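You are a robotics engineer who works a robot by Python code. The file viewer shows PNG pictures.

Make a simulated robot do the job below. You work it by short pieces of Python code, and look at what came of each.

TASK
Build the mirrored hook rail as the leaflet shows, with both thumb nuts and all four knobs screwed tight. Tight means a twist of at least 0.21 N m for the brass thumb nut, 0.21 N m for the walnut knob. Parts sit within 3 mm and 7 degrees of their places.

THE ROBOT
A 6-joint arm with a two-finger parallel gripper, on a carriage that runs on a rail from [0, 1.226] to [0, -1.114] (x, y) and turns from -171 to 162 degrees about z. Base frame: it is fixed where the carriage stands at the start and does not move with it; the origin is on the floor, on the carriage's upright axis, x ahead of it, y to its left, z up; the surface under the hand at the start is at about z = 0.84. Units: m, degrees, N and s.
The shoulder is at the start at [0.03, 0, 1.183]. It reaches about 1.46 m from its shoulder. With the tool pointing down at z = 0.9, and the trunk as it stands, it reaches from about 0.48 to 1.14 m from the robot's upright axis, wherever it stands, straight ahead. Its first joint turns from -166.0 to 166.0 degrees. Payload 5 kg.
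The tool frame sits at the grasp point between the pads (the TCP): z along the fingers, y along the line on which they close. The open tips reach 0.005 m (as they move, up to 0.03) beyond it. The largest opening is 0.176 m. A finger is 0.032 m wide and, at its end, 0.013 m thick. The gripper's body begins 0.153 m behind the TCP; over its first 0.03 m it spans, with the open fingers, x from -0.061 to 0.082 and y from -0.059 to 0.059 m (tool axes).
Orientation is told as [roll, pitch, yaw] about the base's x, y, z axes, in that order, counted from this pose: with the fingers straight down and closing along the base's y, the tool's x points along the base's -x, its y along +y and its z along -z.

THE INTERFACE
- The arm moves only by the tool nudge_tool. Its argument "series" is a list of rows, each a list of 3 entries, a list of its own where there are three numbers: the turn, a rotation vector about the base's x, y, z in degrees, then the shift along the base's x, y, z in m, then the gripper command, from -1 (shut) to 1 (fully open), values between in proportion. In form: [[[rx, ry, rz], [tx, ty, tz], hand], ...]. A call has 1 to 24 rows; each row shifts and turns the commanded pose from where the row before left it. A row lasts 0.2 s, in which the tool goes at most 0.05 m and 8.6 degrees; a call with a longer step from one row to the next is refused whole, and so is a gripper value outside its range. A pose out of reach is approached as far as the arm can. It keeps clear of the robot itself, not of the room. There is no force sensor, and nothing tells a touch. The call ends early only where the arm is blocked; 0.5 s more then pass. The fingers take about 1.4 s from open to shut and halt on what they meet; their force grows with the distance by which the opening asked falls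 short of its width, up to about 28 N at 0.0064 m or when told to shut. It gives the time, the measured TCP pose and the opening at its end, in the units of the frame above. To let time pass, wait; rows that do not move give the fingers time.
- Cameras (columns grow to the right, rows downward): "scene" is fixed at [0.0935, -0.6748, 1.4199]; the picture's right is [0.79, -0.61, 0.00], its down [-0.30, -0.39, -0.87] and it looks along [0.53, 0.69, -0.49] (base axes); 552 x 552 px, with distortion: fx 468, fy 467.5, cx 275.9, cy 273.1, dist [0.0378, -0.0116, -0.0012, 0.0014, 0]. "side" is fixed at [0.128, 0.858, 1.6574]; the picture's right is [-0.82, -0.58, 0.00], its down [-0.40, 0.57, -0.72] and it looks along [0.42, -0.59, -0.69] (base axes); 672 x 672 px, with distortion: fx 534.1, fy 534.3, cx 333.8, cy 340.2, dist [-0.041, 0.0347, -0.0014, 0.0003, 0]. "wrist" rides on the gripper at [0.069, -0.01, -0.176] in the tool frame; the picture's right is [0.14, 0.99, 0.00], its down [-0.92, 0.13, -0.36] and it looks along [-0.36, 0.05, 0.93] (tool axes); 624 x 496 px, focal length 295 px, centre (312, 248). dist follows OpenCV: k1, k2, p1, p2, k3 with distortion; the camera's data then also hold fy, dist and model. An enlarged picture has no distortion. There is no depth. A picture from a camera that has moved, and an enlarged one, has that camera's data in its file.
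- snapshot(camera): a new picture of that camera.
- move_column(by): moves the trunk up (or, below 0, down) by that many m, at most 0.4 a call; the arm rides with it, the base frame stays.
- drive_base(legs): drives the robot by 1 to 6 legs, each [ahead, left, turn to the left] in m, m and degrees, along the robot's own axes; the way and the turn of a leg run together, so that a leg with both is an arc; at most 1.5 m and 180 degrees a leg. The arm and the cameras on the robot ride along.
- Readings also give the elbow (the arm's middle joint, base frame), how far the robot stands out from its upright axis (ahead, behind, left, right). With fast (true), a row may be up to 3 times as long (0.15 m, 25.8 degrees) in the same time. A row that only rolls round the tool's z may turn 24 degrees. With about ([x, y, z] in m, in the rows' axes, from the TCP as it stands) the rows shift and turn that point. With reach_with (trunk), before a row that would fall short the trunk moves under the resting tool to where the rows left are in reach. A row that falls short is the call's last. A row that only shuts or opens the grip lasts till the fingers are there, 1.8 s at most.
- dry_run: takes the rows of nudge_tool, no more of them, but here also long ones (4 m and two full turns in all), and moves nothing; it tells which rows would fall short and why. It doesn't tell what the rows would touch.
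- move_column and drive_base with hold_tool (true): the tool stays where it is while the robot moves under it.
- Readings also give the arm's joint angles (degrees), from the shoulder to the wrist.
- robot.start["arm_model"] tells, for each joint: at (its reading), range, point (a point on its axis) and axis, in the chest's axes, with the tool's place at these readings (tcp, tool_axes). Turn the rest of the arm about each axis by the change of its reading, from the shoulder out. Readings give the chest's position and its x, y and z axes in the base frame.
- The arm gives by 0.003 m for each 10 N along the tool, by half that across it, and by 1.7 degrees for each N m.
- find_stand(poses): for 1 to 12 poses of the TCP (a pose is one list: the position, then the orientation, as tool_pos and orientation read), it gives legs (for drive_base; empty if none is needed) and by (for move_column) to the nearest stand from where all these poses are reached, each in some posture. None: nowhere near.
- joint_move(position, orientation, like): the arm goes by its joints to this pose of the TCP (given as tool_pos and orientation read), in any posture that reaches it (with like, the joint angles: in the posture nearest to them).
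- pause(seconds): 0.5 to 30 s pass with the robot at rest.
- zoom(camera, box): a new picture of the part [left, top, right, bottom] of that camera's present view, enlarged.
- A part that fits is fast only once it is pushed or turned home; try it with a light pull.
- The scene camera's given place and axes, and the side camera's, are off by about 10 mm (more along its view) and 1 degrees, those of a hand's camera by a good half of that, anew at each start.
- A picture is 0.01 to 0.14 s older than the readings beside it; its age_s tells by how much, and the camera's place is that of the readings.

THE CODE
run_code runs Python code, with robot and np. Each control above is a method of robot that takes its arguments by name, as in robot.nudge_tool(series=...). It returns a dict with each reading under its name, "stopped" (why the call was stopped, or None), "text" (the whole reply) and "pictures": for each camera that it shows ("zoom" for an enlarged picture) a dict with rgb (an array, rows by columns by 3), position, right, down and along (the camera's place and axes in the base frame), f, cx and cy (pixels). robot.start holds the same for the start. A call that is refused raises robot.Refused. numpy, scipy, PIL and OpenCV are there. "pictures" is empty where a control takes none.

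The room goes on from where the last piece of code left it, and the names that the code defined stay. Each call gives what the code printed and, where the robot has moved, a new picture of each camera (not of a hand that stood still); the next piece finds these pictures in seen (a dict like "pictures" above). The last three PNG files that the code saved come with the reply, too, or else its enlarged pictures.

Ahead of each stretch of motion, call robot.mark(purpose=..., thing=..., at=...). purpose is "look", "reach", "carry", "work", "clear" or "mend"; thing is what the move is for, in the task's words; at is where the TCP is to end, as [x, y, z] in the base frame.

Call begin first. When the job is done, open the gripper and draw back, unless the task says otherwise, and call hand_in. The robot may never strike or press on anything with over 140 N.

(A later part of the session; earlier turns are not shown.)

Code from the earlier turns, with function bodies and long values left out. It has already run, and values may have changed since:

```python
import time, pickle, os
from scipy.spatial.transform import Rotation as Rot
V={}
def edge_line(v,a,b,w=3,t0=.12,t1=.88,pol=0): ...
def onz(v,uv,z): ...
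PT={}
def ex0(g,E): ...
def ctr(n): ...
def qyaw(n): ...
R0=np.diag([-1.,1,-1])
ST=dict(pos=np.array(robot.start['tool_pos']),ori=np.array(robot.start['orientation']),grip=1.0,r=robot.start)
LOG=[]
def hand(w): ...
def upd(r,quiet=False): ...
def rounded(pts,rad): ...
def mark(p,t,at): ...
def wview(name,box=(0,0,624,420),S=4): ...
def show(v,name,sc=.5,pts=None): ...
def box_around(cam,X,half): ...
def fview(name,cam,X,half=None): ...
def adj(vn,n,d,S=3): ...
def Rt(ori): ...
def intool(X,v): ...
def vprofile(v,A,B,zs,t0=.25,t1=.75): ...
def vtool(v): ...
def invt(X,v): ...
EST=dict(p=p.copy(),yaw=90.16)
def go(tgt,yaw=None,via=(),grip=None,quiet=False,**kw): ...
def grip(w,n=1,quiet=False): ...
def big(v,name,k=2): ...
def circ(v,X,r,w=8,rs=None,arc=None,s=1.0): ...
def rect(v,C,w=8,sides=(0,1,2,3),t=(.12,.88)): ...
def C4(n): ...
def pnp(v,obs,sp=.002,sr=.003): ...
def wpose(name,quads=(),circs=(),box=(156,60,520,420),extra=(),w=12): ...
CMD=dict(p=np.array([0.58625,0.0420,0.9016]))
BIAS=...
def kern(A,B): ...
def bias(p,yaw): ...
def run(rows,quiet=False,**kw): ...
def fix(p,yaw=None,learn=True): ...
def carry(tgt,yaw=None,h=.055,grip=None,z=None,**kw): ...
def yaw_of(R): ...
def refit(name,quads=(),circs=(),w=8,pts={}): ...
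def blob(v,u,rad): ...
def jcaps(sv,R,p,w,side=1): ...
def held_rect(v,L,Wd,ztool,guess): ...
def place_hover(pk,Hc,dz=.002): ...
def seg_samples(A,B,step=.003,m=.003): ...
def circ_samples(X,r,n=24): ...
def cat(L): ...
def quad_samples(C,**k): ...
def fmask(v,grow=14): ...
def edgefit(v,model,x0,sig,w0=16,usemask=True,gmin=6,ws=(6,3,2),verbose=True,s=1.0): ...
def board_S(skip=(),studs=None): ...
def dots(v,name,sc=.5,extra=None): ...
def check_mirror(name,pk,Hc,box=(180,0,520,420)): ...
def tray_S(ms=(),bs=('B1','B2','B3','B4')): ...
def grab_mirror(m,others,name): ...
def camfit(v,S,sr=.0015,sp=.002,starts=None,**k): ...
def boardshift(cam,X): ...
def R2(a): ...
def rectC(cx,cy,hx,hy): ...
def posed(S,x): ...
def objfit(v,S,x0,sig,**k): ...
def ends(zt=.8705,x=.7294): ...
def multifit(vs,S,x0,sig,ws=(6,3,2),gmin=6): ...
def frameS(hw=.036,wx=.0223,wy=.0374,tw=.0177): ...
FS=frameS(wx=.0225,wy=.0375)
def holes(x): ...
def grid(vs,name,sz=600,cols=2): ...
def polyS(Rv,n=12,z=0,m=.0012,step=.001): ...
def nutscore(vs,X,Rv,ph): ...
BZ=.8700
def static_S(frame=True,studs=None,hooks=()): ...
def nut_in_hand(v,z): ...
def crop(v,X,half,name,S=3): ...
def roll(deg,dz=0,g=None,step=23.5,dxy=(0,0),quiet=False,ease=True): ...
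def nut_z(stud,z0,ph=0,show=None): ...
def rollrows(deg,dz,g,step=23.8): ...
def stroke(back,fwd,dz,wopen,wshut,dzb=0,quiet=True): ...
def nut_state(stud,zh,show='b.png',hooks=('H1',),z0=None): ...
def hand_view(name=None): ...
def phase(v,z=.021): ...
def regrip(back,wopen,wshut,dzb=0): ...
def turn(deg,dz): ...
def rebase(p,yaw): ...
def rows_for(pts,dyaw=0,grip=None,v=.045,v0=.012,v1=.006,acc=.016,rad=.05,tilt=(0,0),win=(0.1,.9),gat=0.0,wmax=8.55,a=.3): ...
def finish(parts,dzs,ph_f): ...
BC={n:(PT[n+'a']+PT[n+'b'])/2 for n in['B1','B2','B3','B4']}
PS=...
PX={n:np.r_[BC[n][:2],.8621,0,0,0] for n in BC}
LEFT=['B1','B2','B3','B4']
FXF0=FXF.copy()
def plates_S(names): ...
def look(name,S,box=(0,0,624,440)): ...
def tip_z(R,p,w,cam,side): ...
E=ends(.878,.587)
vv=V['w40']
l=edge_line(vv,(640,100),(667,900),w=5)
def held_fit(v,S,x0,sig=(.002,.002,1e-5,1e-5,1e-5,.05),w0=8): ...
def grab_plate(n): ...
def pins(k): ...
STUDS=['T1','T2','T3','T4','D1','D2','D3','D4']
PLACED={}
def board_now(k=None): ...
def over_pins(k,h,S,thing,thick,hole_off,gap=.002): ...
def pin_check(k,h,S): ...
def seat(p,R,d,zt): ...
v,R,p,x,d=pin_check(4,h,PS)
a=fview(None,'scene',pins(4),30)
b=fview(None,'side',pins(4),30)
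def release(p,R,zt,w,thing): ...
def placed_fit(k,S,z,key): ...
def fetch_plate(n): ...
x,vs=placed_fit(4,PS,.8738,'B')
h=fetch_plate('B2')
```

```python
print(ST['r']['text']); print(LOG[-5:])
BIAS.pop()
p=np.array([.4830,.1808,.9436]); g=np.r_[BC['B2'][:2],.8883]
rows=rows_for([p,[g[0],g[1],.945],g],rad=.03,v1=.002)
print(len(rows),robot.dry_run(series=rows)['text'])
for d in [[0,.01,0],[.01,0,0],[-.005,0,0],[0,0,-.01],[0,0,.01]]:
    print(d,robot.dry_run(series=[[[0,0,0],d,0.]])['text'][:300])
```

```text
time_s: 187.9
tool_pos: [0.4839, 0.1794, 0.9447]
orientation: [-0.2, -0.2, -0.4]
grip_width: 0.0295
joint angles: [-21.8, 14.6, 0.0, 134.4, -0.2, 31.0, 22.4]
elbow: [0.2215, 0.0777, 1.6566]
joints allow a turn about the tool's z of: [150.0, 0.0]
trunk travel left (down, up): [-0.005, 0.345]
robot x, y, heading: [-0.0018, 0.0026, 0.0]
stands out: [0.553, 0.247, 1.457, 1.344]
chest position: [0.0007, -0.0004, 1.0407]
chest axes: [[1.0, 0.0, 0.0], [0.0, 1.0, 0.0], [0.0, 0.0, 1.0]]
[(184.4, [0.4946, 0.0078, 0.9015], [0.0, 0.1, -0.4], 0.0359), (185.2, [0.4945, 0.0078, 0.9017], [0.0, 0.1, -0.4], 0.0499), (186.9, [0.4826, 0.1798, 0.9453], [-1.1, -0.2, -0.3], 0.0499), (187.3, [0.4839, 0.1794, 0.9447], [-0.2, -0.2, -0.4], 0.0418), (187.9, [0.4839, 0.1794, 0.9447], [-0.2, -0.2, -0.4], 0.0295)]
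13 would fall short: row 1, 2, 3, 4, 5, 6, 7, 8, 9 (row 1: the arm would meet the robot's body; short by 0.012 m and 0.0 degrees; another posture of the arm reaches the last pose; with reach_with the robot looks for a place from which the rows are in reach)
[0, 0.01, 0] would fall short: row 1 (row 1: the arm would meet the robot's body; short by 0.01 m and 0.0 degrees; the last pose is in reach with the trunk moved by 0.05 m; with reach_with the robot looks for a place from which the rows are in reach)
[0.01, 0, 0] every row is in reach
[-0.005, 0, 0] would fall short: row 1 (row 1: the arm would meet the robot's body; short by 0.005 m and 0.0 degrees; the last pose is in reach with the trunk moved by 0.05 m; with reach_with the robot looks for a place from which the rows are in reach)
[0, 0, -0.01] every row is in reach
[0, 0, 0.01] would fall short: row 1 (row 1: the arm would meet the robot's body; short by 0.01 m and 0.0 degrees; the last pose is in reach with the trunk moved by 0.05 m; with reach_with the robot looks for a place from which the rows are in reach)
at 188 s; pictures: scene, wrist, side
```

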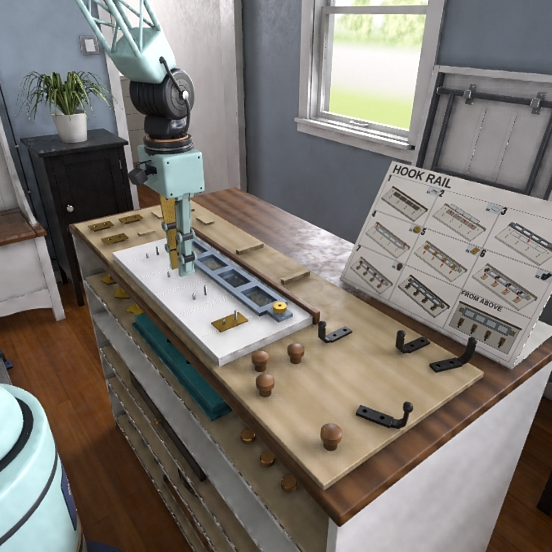

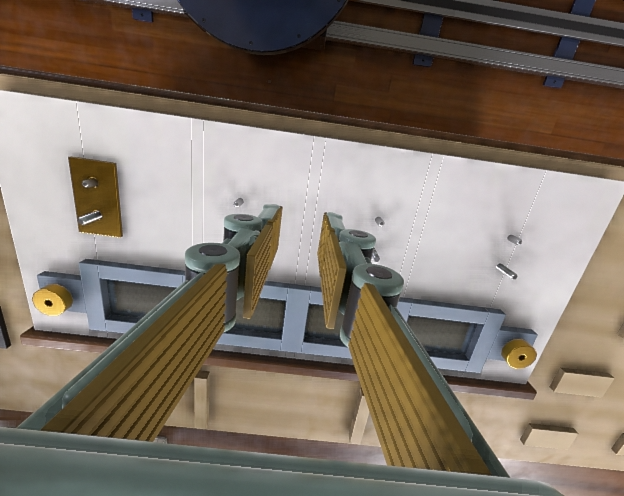

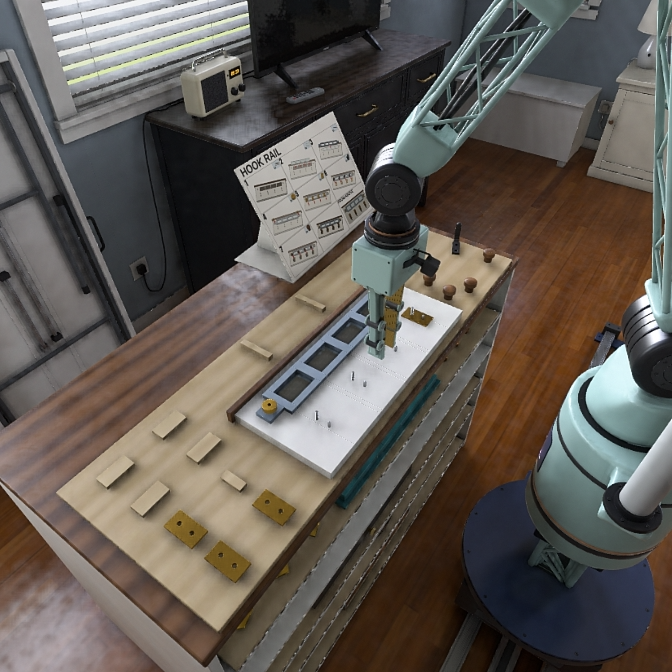

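```python
poses=[[.483,.18,.96,0,0,0],[.47,.3,.96,0,0,0],[.4926,.007,.9,0,0,0],[.4926,.007,.97,0,0,0],[.4926,.1275,.97,0,0,0],[.4926,.2477,.97,0,0,0],[.4466,-.175,.89,0,0,90],[.4466,-.175,.97,0,0,90],[.475,-.121,.97,0,0,90],[.46,-.319,.97,0,0,90],[.507,.1275,.98,0,0,170],[.745,-.32,.88,0,0,150]]
print(robot.find_stand(poses=poses)['text'])
for q in poses: print(q,robot.find_stand(poses=[q])['text'][:150])
```

```text
legs: []
by: 0.2
[0.483, 0.18, 0.96, 0, 0, 0] legs: []
by: 0.1
[0.47, 0.3, 0.96, 0, 0, 0] legs: []
by: 0.1
[0.4926, 0.007, 0.9, 0, 0, 0] legs: []
by: 0.0
[0.4926, 0.007, 0.97, 0, 0, 0] legs: []
by: 0.0
[0.4926, 0.1275, 0.97, 0, 0, 0] legs: []
by: 0.0
[0.4926, 0.2477, 0.97, 0, 0, 0] legs: []
by: 0.1
[0.4466, -0.175, 0.89, 0, 0, 90] legs: []
by: 0.0
[0.4466, -0.175, 0.97, 0, 0, 90] legs: []
by: 0.0
[0.475, -0.121, 0.97, 0, 0, 90] legs: []
by: 0.0
[0.46, -0.319, 0.97, 0, 0, 90] legs: []
by: 0.0
[0.507, 0.1275, 0.98, 0, 0, 170] legs: []
by: 0.0
[0.745, -0.32, 0.88, 0, 0, 150] legs: [[0.0, -0.0747, 0.0]]
by: 0.0
at 188 s; pictures: scene, wrist, side
```

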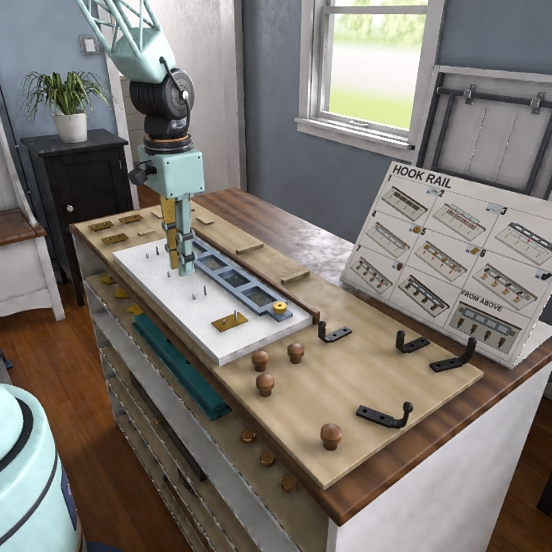

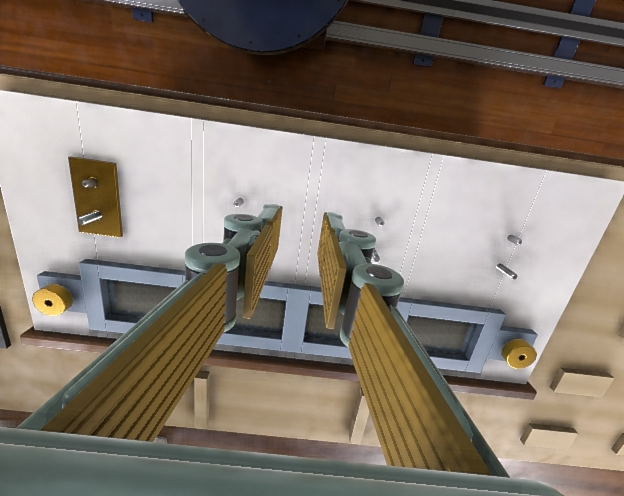

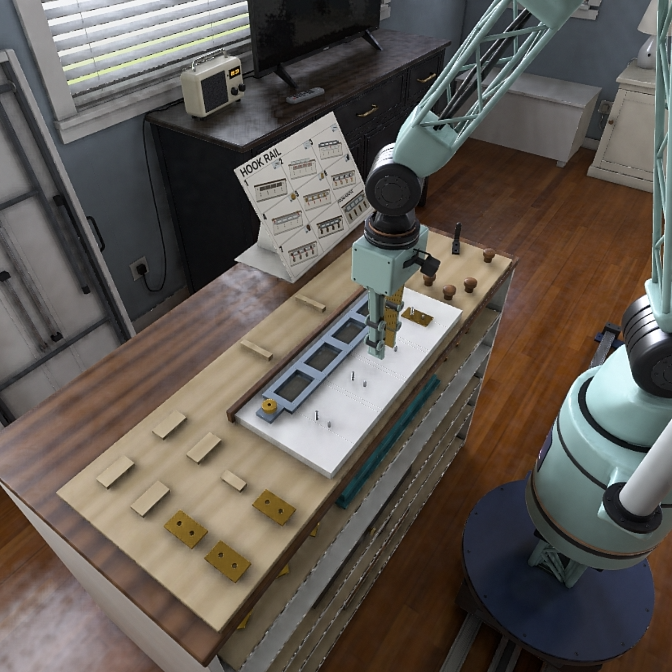

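```python
am=robot.start['arm_model']; P_=np.array(am['point'])
def planar(q): return np.array([np.hypot(q[0]-.03,q[1]),q[2]])
el,wr=planar(P_[3]),planar(P_[5]); L1=np.linalg.norm(el); L2=np.linalg.norm(wr-el)
a1_0=np.degrees(np.arctan2(el[0],el[1])); a2_0=np.degrees(np.arctan2(*(wr-el)))
def ik(p,cz):
    r=np.hypot(p[0]-.03,p[1]); z=p[2]+.333-cz; d=np.hypot(r,z)
    a1=np.degrees(np.arctan2(r,z)-np.arccos((L1**2+d*d-L2**2)/(2*L1*d))); e=np.array([np.sin(np.radians(a1)),np.cos(np.radians(a1))])*L1
    a2=np.degrees(np.arctan2(r-e[0],z-e[1])); j2=27.6+a1-a1_0; j4=99.09+(a2-a1)-(a2_0-a1_0)
    return np.round([-np.degrees(np.arctan2(p[1],p[0]-.03)),j2,j4,180-j2-j4],1)
print(ik(ST['pos'],1.0407))
import io
p0=ST['pos']
for ang in [10,15,20,25,30,35,40,45,50,-15,-25,-35]:
    lo,hi=.40,.70
    for i in range(7):
        r=(lo+hi)/2; q=np.array([.03+r*np.cos(np.radians(ang)),r*np.sin(np.radians(ang)),.96]); far=np.array([.03+.7*np.cos(np.radians(ang)),.7*np.sin(np.radians(ang)),.96]); m=np.array([.73,.2,.95])
        t=robot.dry_run(series=[[[0,0,0],(b-a).tolist(),0.] for a,b in[(p0,m),(m,far),(far,q)]])['text']
        if t.startswith('every'): hi=r
        else: lo=r
    print(ang,round(hi,3),ik(np.array([.03+hi*np.cos(np.radians(ang)),hi*np.sin(np.radians(ang)),.96]),1.0407))
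for cz in [1.10,1.12,1.14]:
    print(cz,[ik(np.array(q[:3]),cz).tolist() for q in poses[:9]])
```

```text
[-21.6  14.6 134.4  31. ]
10 0.402 [-10.    7.5 142.7  29.8]
15 0.459 [-15.   11.4 136.8  31.9]
20 0.498 [-20.   14.  132.4  33.6]
25 0.524 [-25.   15.7 129.6  34.7]
30 0.548 [-30.   17.2 126.9  35.9]
35 0.566 [-35.   18.5 124.7  36.8]
40 0.592 [-40.   20.2 121.7  38.2]
45 0.623 [-45.   22.2 118.   39.8]
50 0.662 [-50.   24.8 113.   42.2]
-15 0.402 [ 15.    7.5 142.7  29.8]
-25 0.402 [ 25.    7.5 142.7  29.8]
-35 0.402 [ 35.    7.5 142.7  29.8]
1.1 [[-21.7, 18.6, 136.7, 24.7], [-34.3, 21.1, 131.5, 27.4], [-0.9, 23.6, 141.9, 14.5], [-0.9, 16.2, 139.0, 24.8], [-15.4, 17.2, 137.1, 25.7], [-28.2, 19.8, 131.9, 28.3], [22.8, 24.3, 143.5, 12.2], [22.8, 15.6, 140.2, 24.2], [15.2, 16.1, 139.2, 24.7]]
1.12 [[-21.7, 20.5, 137.5, 21.9], [-34.3, 22.9, 132.3, 24.8], [-0.9, 25.9, 142.5, 11.6], [-0.9, 18.2, 139.9, 21.8], [-15.4, 19.1, 138.0, 22.9], [-28.2, 21.6, 132.8, 25.6], [22.8, 26.7, 144.1, 9.2], [22.8, 17.7, 141.2, 21.2], [15.2, 18.1, 140.1, 21.7]]
1.14 [[-21.7, 22.6, 138.3, 19.1], [-34.3, 24.7, 133.0, 22.3], [-0.9, 28.2, 143.1, 8.7], [-0.9, 20.3, 140.8, 18.9], [-15.4, 21.2, 138.8, 20.0], [-28.2, 23.4, 133.6, 23.0], [22.8, 29.1, 144.6, 6.3], [22.8, 19.8, 142.0, 18.2], [15.2, 20.3, 141.0, 18.8]]
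at 188 s; pictures: scene, wrist, side
```

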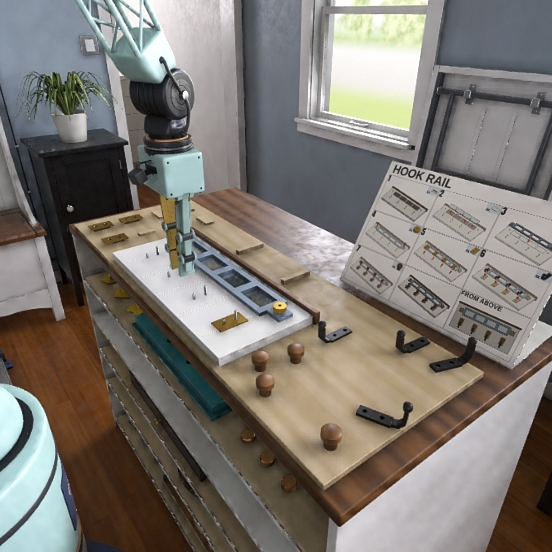

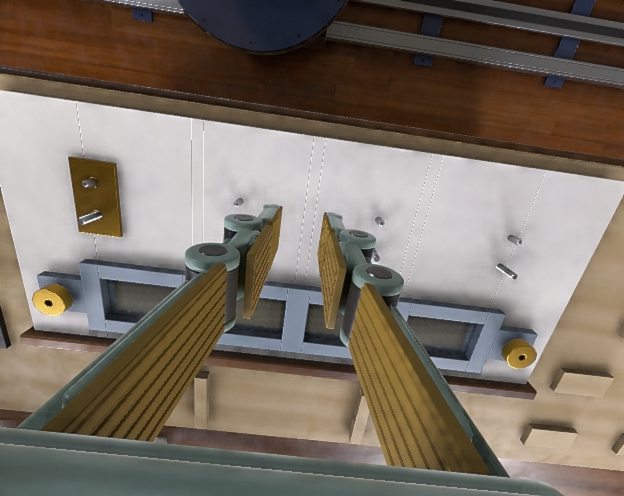

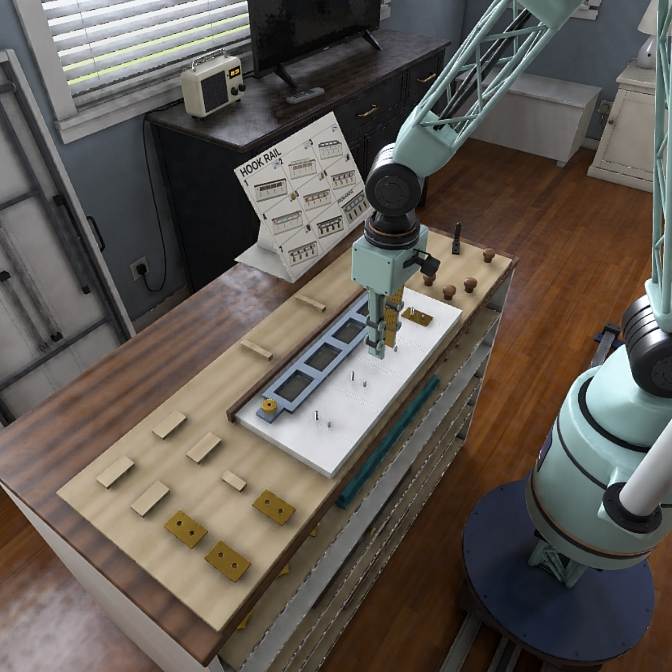

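```python
def go(tgt,yaw=None,via=(),grip=None,quiet=False,**kw):
    tgt=np.array(tgt,float); dy=0 if yaw is None else yaw-EST['yaw']
    rows=rows_for([EST['p']]+[np.array(a,float) for a in via]+[tgt],dyaw=dy,grip=grip,**kw)
    t=robot.dry_run(series=rows[:24])['text']; assert t.startswith('every'),t
    r=run(rows,quiet)
    EST['p']=tgt.copy(); EST['yaw']+=dy
    if not quiet: print('   reading - aim (mm)',((ST['pos']-tgt)*1e3).round(1))
    if r['stopped'] or np.linalg.norm(ST['pos']-tgt)>.009: print(r['text']); raise RuntimeError('stopped or short')
    return r
mark('mend','plate',ST['pos'])
r=robot.move_column(by=.07,hold_tool=True); upd(r); print(r['chest position'])
EST['p']=np.array([.4830,.1808,.9436])
v,R,p=look('wm',board_now()); rebase(p,yaw_of(R))
def fetch_plate(n):
    g=np.r_[BC[n][:2],.8883]; mark('reach','plate',g)
    if EST['p'][2]>.93:
        t2=EST['p']+(g-bias(g,0)-CMD['p']); go(t2,yaw=0,via=[[t2[0],t2[1],.94]],grip=hand(.05),rad=.04,v1=.002); EST['p']=g.copy()
    else: carry(g,yaw=0,z=.945,v1=.002,rad=.03)
    v,R,p=look('wf',cat([static_S()]+plates_S(LEFT)),box=(0,0,560,372)); e=invt(PX[n][:3],v); print('  plate in tool',(e*1e3).round(2))
    assert np.linalg.norm(e[:2])<.006 and .021<e[2]<.031
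    fix(p,yaw_of(R))
    if abs(e[1])>.0015 or abs(e[0])>.003 or not .0250<e[2]<.0274: go(g,grip=hand(.042),v0=.002,v1=.002)
    return grab_plate(n)
h=fetch_plate('B2')
v,R,p,x,d=over_pins(3,h,PS,'plate',.004,0,gap=.003)
```

```text
t 189.7 pos [0.4841, 0.1794, 0.9446] ori [-0.2, -0.2, -0.4] w 0.0295 j [-21.8, 20.8, 0.0, 137.5, -0.3, 21.8, 22.5] 
[0.0011, -0.0005, 1.1067]
  inl 549 med 0.22 tool [0.4835 0.1817 0.9441] [-0.14 -0.07 -0.37] e [-0.1  -0.06 -0.1 ] minus aim [0.53 0.95 0.49]
  rebased [  42.86 -732.95  111.49]
t 192.6 pos [0.4612, 0.5452, 0.8893] ori [-0.1, -0.1, 0.0] w 0.05 j [-51.7, 36.1, 0.0, 113.5, -0.2, 30.4, 51.9] 
   reading - aim (mm) [-0.3 -2.   0.9]
  inl 290 med 0.53 tool [0.4619 0.5481 0.8877] [-0.17 -0.05  0.05] e [-0.17 -0.02 -0.05] minus aim [-0.05 -0.44 -0.61]
  plate in tool [-0.03  0.51 25.59]
  bias [ 1.99  1.88 -3.87]
t 193.1 pos [0.4612, 0.5452, 0.8896] ori [-0.1, -0.1, 0.0] w 0.0358 j [-51.7, 36.1, 0.0, 113.5, -0.2, 30.4, 51.9] 
  inl 338 med 0.40 tool [0.4619 0.5487 0.8875] [-0.4  -0.18  0.  ] e [-0.4  -0.15 -0.1 ] minus aim [ 0.02  0.61 -0.17]
  bias [ 2.01  2.49 -4.04]
  in hand [ 0.11  0.02 25.42] turn -0.05 med 0.55
t 196.5 pos [0.4926, 0.1272, 0.9273] ori [-0.1, -0.1, 0.0] w 0.0358 j [-15.4, 22.1, 0.0, 139.3, -0.4, 18.5, 15.7] 
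   reading - aim (mm) [-0.8 -1.9  2.7]
  inl 499 med 0.37 tool [0.4918 0.1273 0.9261] [-0.15 -0.18  0.11] e [-0.07 -0.19 -0.08] minus aim [-0.97 -0.15  0.63]
  in hand [ 0.08 -0.07 25.42] turn -0.15 med 0.46
  holes - pins [[-0.91, -0.29, 7.63], [-0.81, -0.32, 17.93]]
at 197 s; pictures: scene, wrist, side, a.png
```

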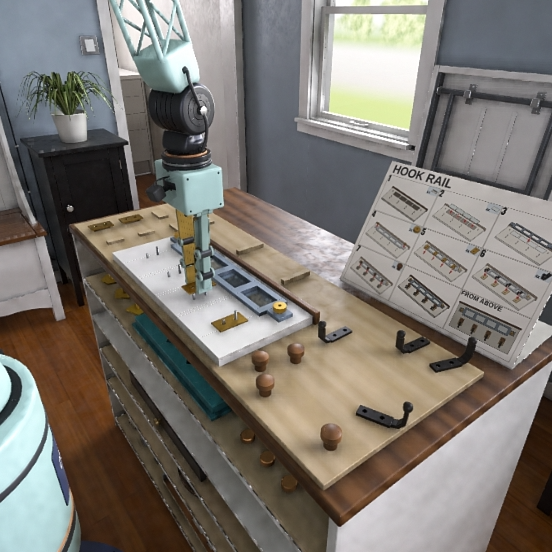

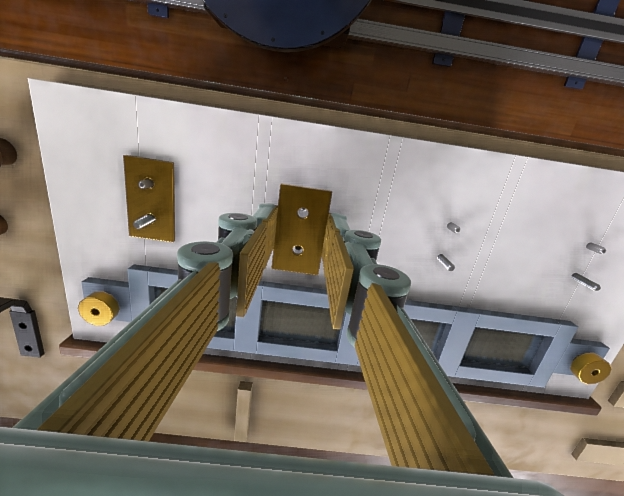

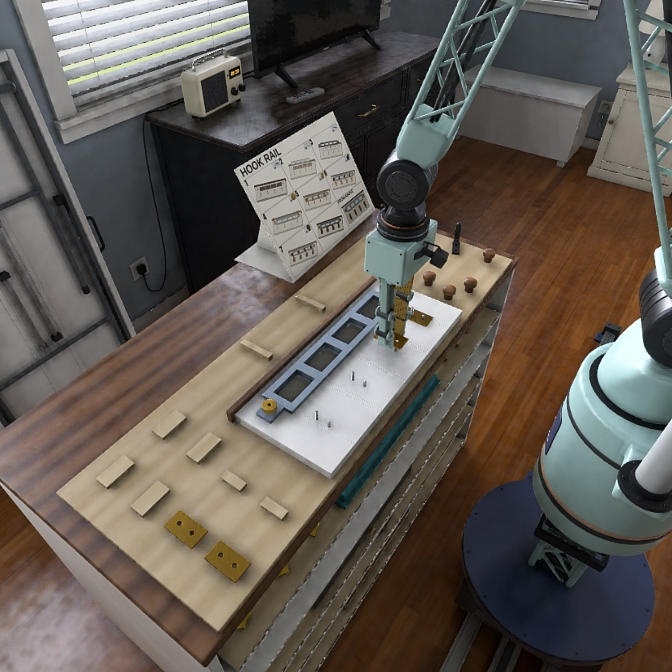

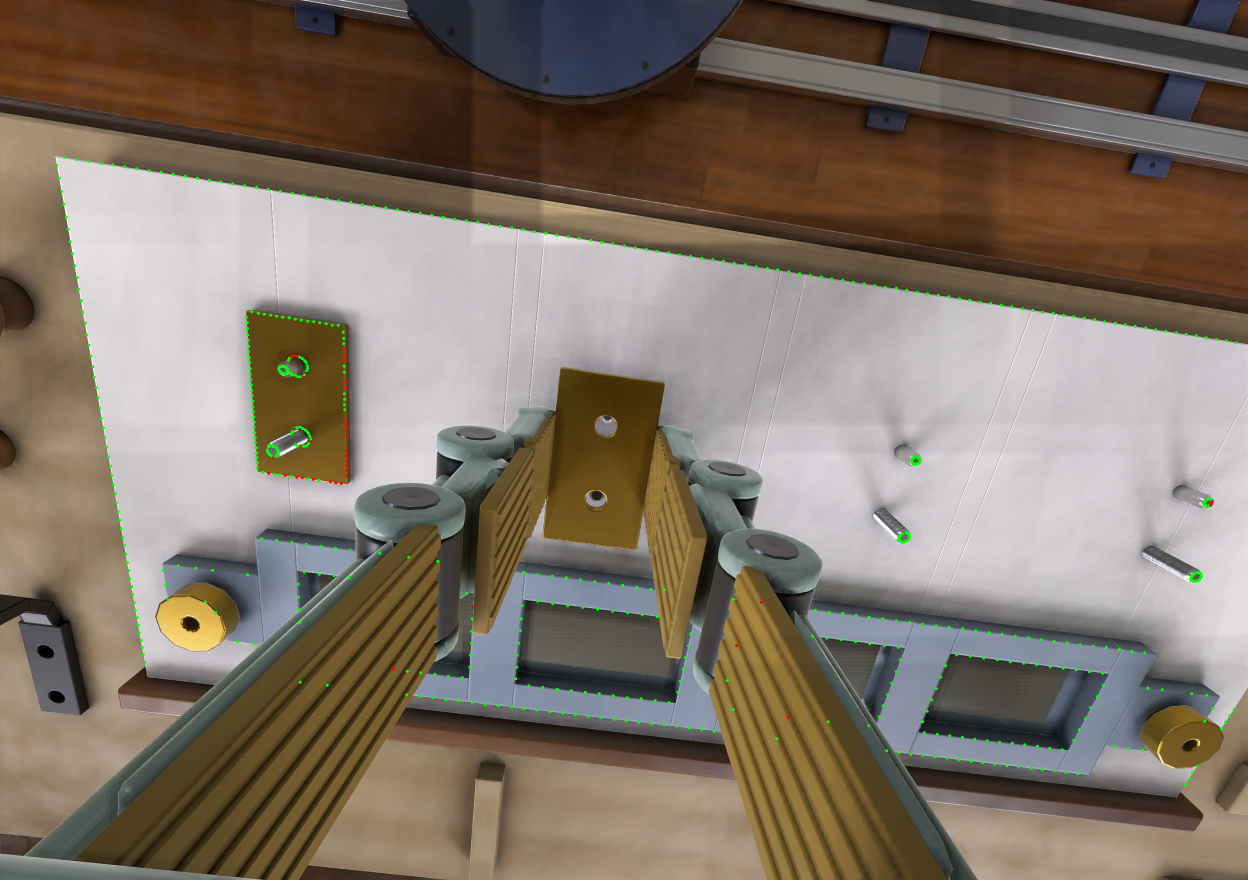

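```python
def set_plate(k,h,p,R,d):
    assert np.abs(d[:,:2]).max()<.003
    seat(p,R,d,.9008)
    v,R,p,x,d=pin_check(k,h,PS)
    assert p[2]<.9026 and np.abs(d[:,:2]).max()<.0012 and np.median(np.abs(v['_T'][1]))<.8
    release(p,R,.9014,.05,'plate')
    x,vs=placed_fit(k,PS,.8738,'B'); PLACED['B%d'%k]=(PS,np.r_[x[:2],.8737,0,0,x[5]]); grid(vs,'b.png',450); assert x[2]<.8748
set_plate(3,h,p,R,d)
h=fetch_plate('B3')
v,R,p,x,d=over_pins(2,h,PS,'plate',.004,0,gap=.002); os.remove('a.png')
```

```text
bias [ 0.42  0.68 -2.54]
t 198.5 pos [0.4941, 0.1268, 0.9026] ori [-0.1, 0.1, 0.0] w 0.0358 j [-15.3, 24.9, 0.0, 139.9, -0.3, 15.3, 15.6] 
   reading - aim (mm) [ 1.4 -0.8  1.8]
  inl 444 med 0.37 tool [0.4932 0.1273 0.9005] [-0.12 -0.09  0.06] e [-0.05 -0.16  0.01] minus aim [ 0.49 -0.26 -0.25]
  in hand [-0.05 -0.03 25.42] turn -0.02 med 0.43
  holes - pins [[0.53, -0.17, -17.88], [0.63, -0.24, -7.58]]
  bias [ 0.91  0.42 -2.79]
  fit [0.4937 0.127  0.8736] [-0.054  0.428  0.001] med [0.45, 0.42]
  off place [ 0.99 -0.41]
t 203.1 pos [0.5525, 0.6565, 0.8891] ori [0.0, 0.0, 0.0] w 0.05 j [-51.5, 44.5, 0.0, 93.0, 0.0, 42.6, 51.5] 
   reading - aim (mm) [ 1.2 -0.5  0.5]
  inl 191 med 0.44 tool [0.5525 0.6581 0.8883] [-0.01  0.01  0.23] e [-0.03 -0.01  0.17] minus aim [ 0.06 -0.53  0.02]
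  plate in tool [ 0.05  0.53 26.22]
  bias [ 2.11  1.5  -3.11]
t 204.3 pos [0.5526, 0.6564, 0.8894] ori [0.0, 0.0, 0.0] w 0.0358 j [-51.5, 44.5, 0.0, 93.0, -0.1, 42.5, 51.5] 
  inl 210 med 0.46 tool [0.5525 0.6588 0.8887] [-0.27 -0.03  0.57] e [-0.29 -0.02  0.5 ] minus aim [-0.    0.67  0.37]
  bias [ 2.1   2.16 -2.74]
  in hand [ 0.09 -0.01 26.59] turn 0.13 med 0.45
t 207.8 pos [0.4931, 0.2455, 0.9266] ori [-0.1, -0.1, -0.9] w 0.0358 j [-28.0, 24.3, 0.0, 134.1, -0.3, 21.6, 29.2] 
   reading - aim (mm) [-0.4 -3.3  0.6]
  inl 463 med 0.38 tool [0.4918 0.2465 0.926 ] [-0.1  -0.08 -0.84] e [-0.06  0.01  0.06] minus aim [-1.06 -1.26  0.43]
  in hand [ 0.11 -0.03 26.59] turn -0.09 med 0.55
  holes - pins [[-1.1, -1.54, 6.43], [-1.0, -1.14, 16.73]]
at 208 s; pictures: scene, wrist, side, b.png
```

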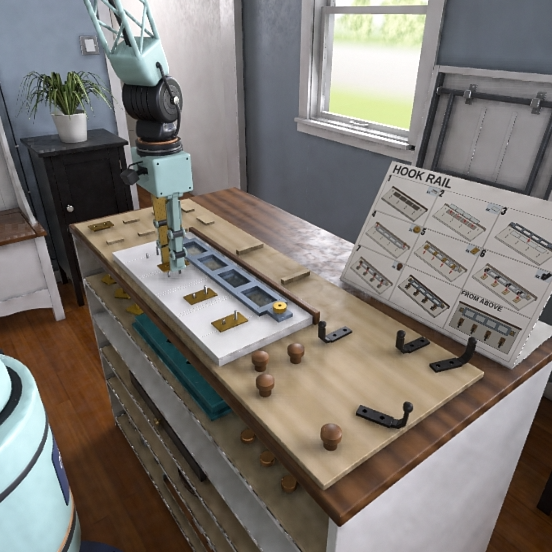

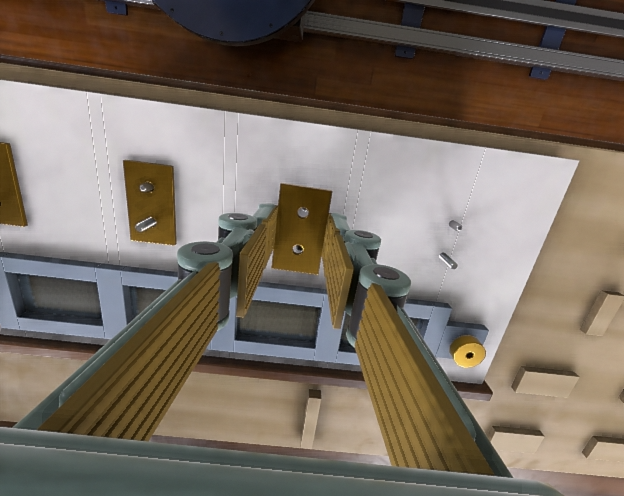

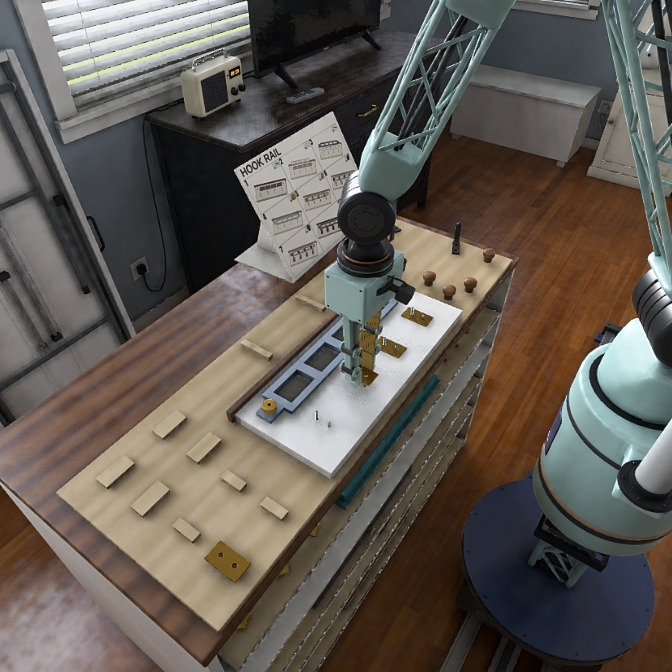

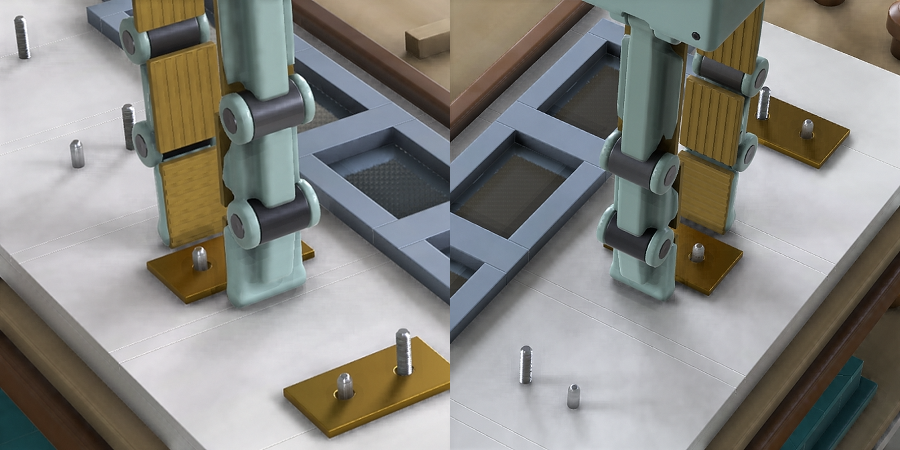

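```python
def grab_plate(n):
    z=EST['p'][2]-PX[n][2]; r=grip(.029); assert abs(r['grip_width']-.0355)<.002
    LEFT.remove(n); v=wview('wg',(234,160,390,284)); h,x=held_fit(v,PS,np.r_[0,0,z-.0002,0]); return h
set_plate(2,h,p,R,d)
h=fetch_plate('B4')
v,R,p,x,d=over_pins(1,h,PS,'plate',.004,0,gap=.002); os.remove('a.png')
```

```text
bias [ 0.44 -0.12 -2.69]
t 209.9 pos [0.493, 0.2471, 0.9022] ori [0.0, 0.1, -0.1] w 0.0358 j [-28.0, 26.8, 0.0, 134.6, -0.1, 18.6, 28.2] 
   reading - aim (mm) [ 0.1 -0.7  1.4]
  inl 405 med 0.36 tool [0.4936 0.2479 0.9007] [-0.06 -0.03 -0.04] e [ 0.   -0.06  0.02] minus aim [ 0.71  0.06 -0.05]
  in hand [ 0.01 -0.02 26.59] turn -0.02 med 0.38
  holes - pins [[0.74, 0.1, -18.84], [0.84, 0.08, -8.54]]
  bias [ 1.15 -0.06 -2.75]
  fit [0.4921 0.2477 0.8743] [ 0.003 -2.241  0.116] med [0.81, 0.51]
  off place [-0.71 -0.04]
t 213.7 pos [0.4633, 0.6561, 0.8906] ori [-0.1, 0.1, -0.1] w 0.0501 j [-56.6, 41.2, 0.0, 100.8, 0.0, 38.0, 56.8] 
   reading - aim (mm) [ 2.  -0.3  1.6]
  inl 124 med 0.40 tool [0.4632 0.6585 0.8873] [-0.43 -0.07  0.03] e [-0.41 -0.01 -0.  ] minus aim [ 1.07 -0.1  -0.96]
  plate in tool [ 1.1   0.29 25.24]
  bias [ 3.07  2.03 -4.4 ]
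t 215.0 pos [0.4632, 0.6562, 0.8901] ori [0.0, 0.1, -0.1] w 0.036 j [-56.6, 41.2, 0.0, 100.9, 0.0, 37.9, 56.7] 
  in hand [ 0.87 -0.04 25.04] turn -0.08 med 0.45
t 217.9 pos [0.4937, 0.3668, 0.9248] ori [-0.1, 0.1, -0.1] w 0.036 j [-38.3, 27.8, 0.0, 125.9, -0.1, 26.3, 38.4] 
   reading - aim (mm) [-1.5 -2.   1.9]
  inl 344 med 0.31 tool [0.4941 0.3678 0.9245] [-0.14  0.01 -0.05] e [-0.22  0.01  0.05] minus aim [ 0.34 -0.15  0.49]
  in hand [ 0.9  -0.06 25.04] turn -0.18 med 0.54
  holes - pins [[0.26, -0.27, 6.49], [0.36, -0.21, 16.79]]
at 218 s; pictures: scene, wrist, side, b.png
```

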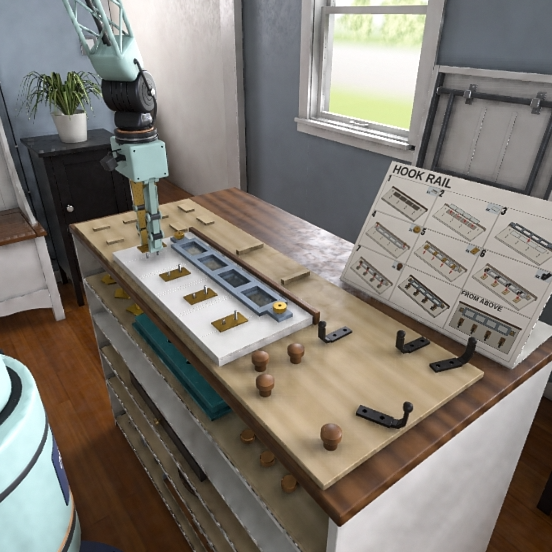

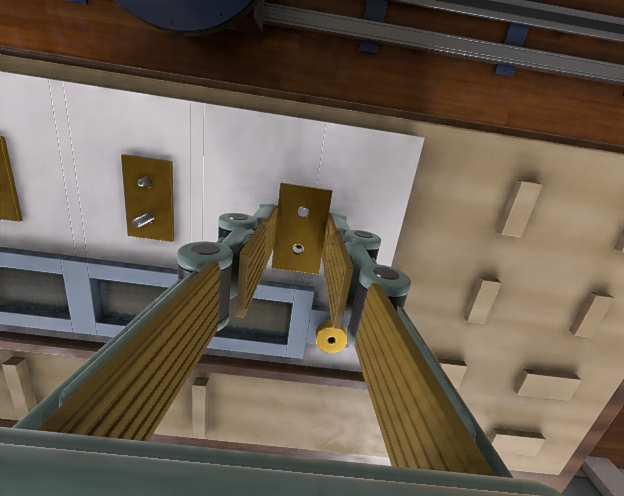

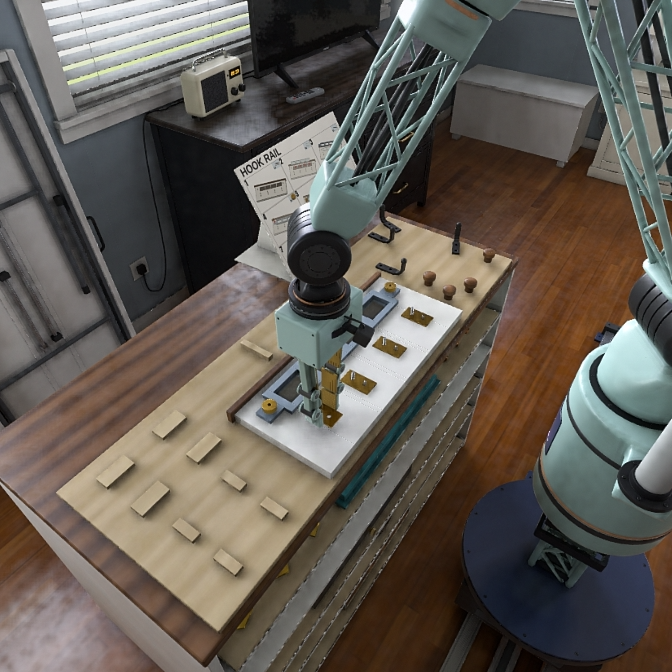

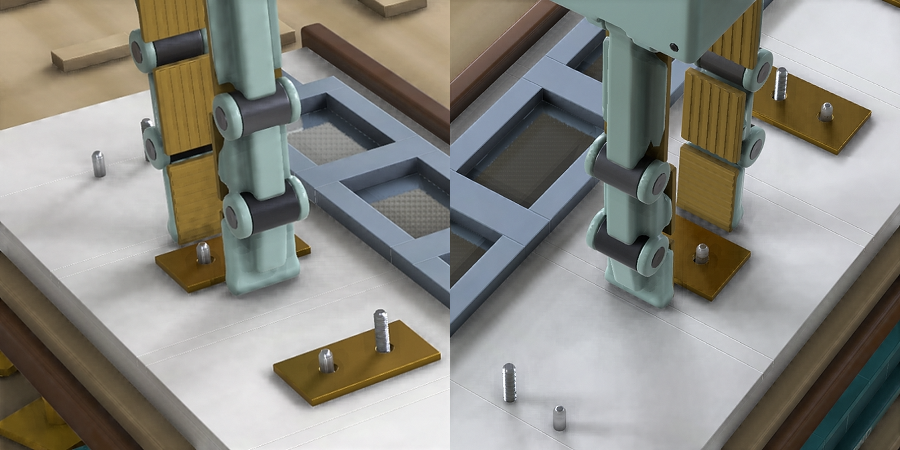

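```python
set_plate(1,h,p,R,d)
vs2=[]
for k in(2,3,4):
    x,vs=placed_fit(k,PS,.8737,'B'); PLACED['B%d'%k]=(PS,np.r_[x[:2],.8737,0,0,x[5]]); vs2.append(fview(None,'scene',pins(k),22))
grid(vs2,'a.png',400,3)
```

```text
bias [ 1.93  1.08 -2.77]
t 219.7 pos [0.4933, 0.3655, 0.9003] ori [0.0, 0.1, -0.1] w 0.036 j [-38.3, 29.8, 0.0, 126.6, 0.0, 23.6, 38.4] 
   reading - aim (mm) [-0.5 -2.5 -0.5]
  inl 283 med 0.32 tool [0.494  0.3681 0.9007] [-0.11 -0.01 -0.04] e [ 0.01  0.04 -0.01] minus aim [ 0.17  0.06 -0.09]
  in hand [ 0.86  0.04 25.04] turn -0.01 med 0.53
  holes - pins [[0.17, 0.2, -17.33], [0.27, 0.17, -7.03]]
  bias [ 2.1   1.14 -2.86]
  fit [0.4935 0.3677 0.8737] [-0.109 -0.18  -0.148] med [0.6, 0.53]
  off place [ 0.56 -0.22]
  fit [0.4934 0.2477 0.8738] [-0.002 -0.212 -0.489] med [0.38, 0.66]
  off place [ 0.63 -0.03]
  fit [0.4935 0.127  0.8736] [ 0.119 -0.227 -0.076] med [0.58, 0.67]
  off place [ 0.77 -0.41]
  fit [0.4928 0.0074 0.8737] [ 0.468  0.416 -0.047] med [0.32, 0.47]
  off place [0.16 0.31]
at 221 s; pictures: scene, wrist, side, b.png, a.png
```

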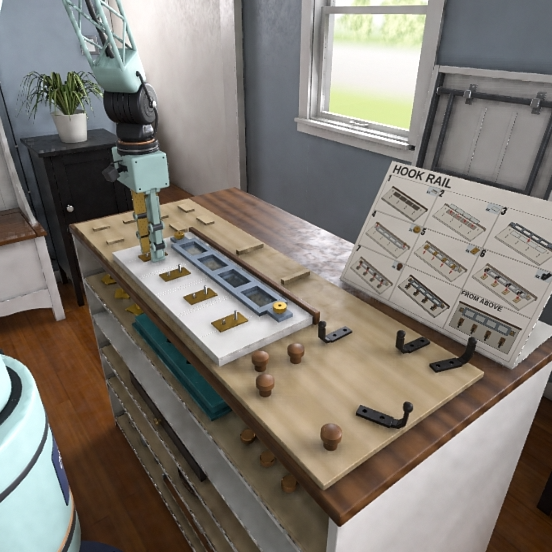

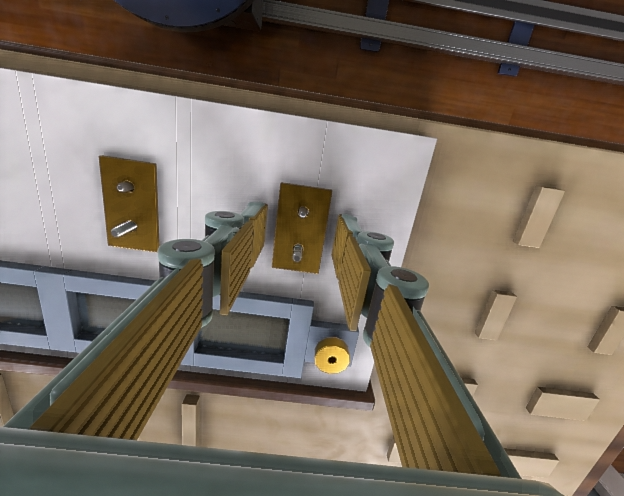

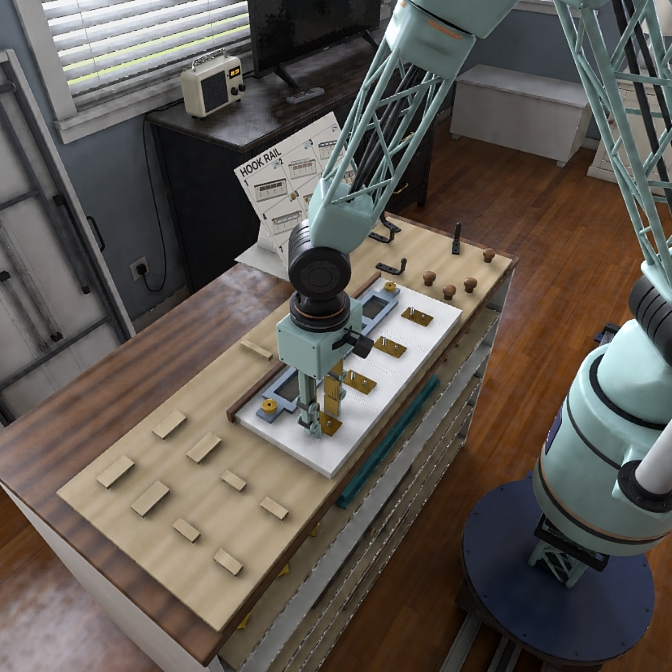

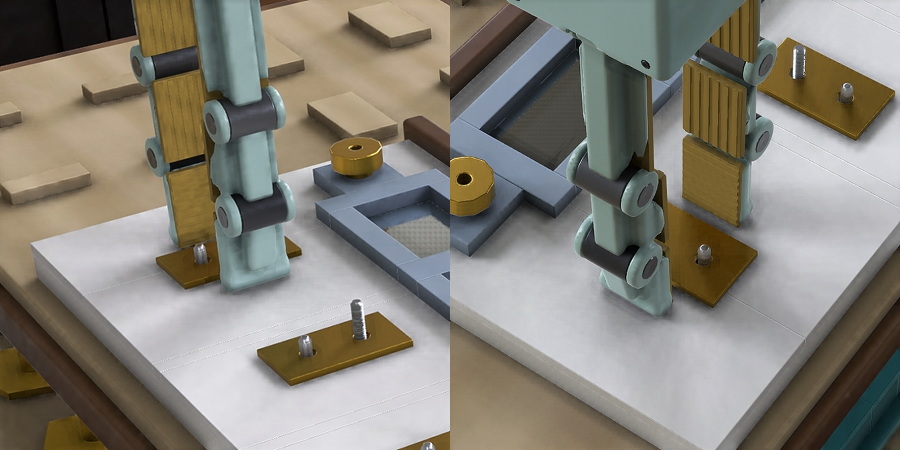

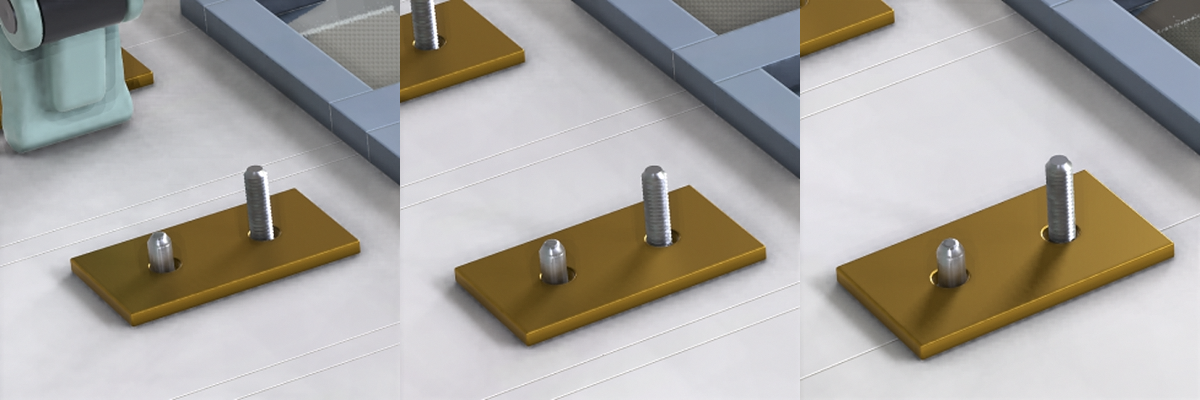

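```python
HS=cat([seg_samples(np.array([-.0302,s*.00975,0]),np.array([.02465,s*.00975,0]),step=.002,m=.002) for s in(-1,1)]+[seg_samples(np.array([.02465,-.00975,0]),np.array([.02465,.00975,0]),step=.001,m=.001)]+[circ_samples(np.array([s*.01405,0,0]),.0038,24) for s in(-1,1)])
HX={}
for n in ['H1','H2','H3','H4']:
    a,b=PT[n+'a'],PT[n+'b']; x0=np.r_[(a+b)/2,0,0,np.arctan2(*(a-b)[1::-1])]; x0[2]=.8561
    x=multifit([V['sc0'],V['sd0']],HS,x0,[.001,.001,1e-4,1e-4,1e-4,.02],ws=(2,1.5)); HX[n]=x; print(n,(x[:2]-x0[:2])*1e3,np.degrees(x0[5]))
HLEFT=['H1','H2','H3','H4']
def hooks_S(): return [posed(HS,HX[n]) for n in HLEFT]
def nuts_S(): return [circ_samples(np.r_[PT[s][:2],.8940],.0033,16) for s in('Smt','Spt')]
TRAYZ=.8501
def tray_edges():
    return []
def hook_grasp(n,flip=False):
    x=HX[n]; u=np.array([np.cos(x[5]),np.sin(x[5]),0]); yaw=(np.degrees(x[5])+(180 if flip else 0)+180)%360-180
    return np.r_[(x[:3]-.011*u)[:2],.8812],yaw
def reach_hook(n,flip=False,z=.95,**kw):
    g,yaw=hook_grasp(n,flip); mark('reach','hook',g)
    carry(g+[0,0,.002],yaw=yaw,z=z,grip=hand(.033),gat=.3,v1=.002,rad=.035,**kw)
    v,R,p=look('wh',cat([board_now()]+hooks_S())); dots(v,'a.png'); e=invt(HX[n][:3],v); print('  hook in tool',(e*1e3).round(2),'yaw err',yaw_of(R)-yaw)
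    return v,R,p,g,yaw
v,R,p,g,yaw=reach_hook('H1')
a=fview(None,'scene',g); b=fview(None,'side',g); grid([a,b],'b.png')
```

```text
fit [ 0.6578 -0.1336  0.8559] [ 0.     0.    -0.125] med [0.12, 0.12]
H1 [0.1543 0.0813] 0.14970935973412644
  fit [ 0.7518 -0.2459  0.8559] [ 0.    0.   -5.28] med [0.25, 0.15]
H2 [ 0.1431 -0.0243] -4.884741628546019
  fit [ 0.7418 -0.3138  0.8559] [ -0.     -0.    161.161] med [0.27, 0.22]
H3 [ 0.3225 -0.0113] 161.07100949310873
  fit [ 0.5498 -0.3197  0.856 ] [  0.     -0.    113.609] med [0.26, 0.21]
H4 [0.1113 0.1075] 113.21483434155851
t 224.5 pos [0.6482, -0.1347, 0.8826] ori [0.0, 0.0, 0.4] w 0.0332 j [12.2, 33.4, 0.0, 121.9, 0.1, 24.7, -12.6] 
   reading - aim (mm) [-0.  -2.6 -0.3]
  inl 292 med 0.41 tool [ 0.6482 -0.1341  0.882 ] [-0.08 -0.    0.32] e [-0.14  0.06 -0.01] minus aim [ 1.44 -0.47 -1.17]
  hook in tool [-9.56  0.43 26.11] yaw err 0.4445169661444673
at 224 s; pictures: scene, wrist, side, a.png, b.png
```

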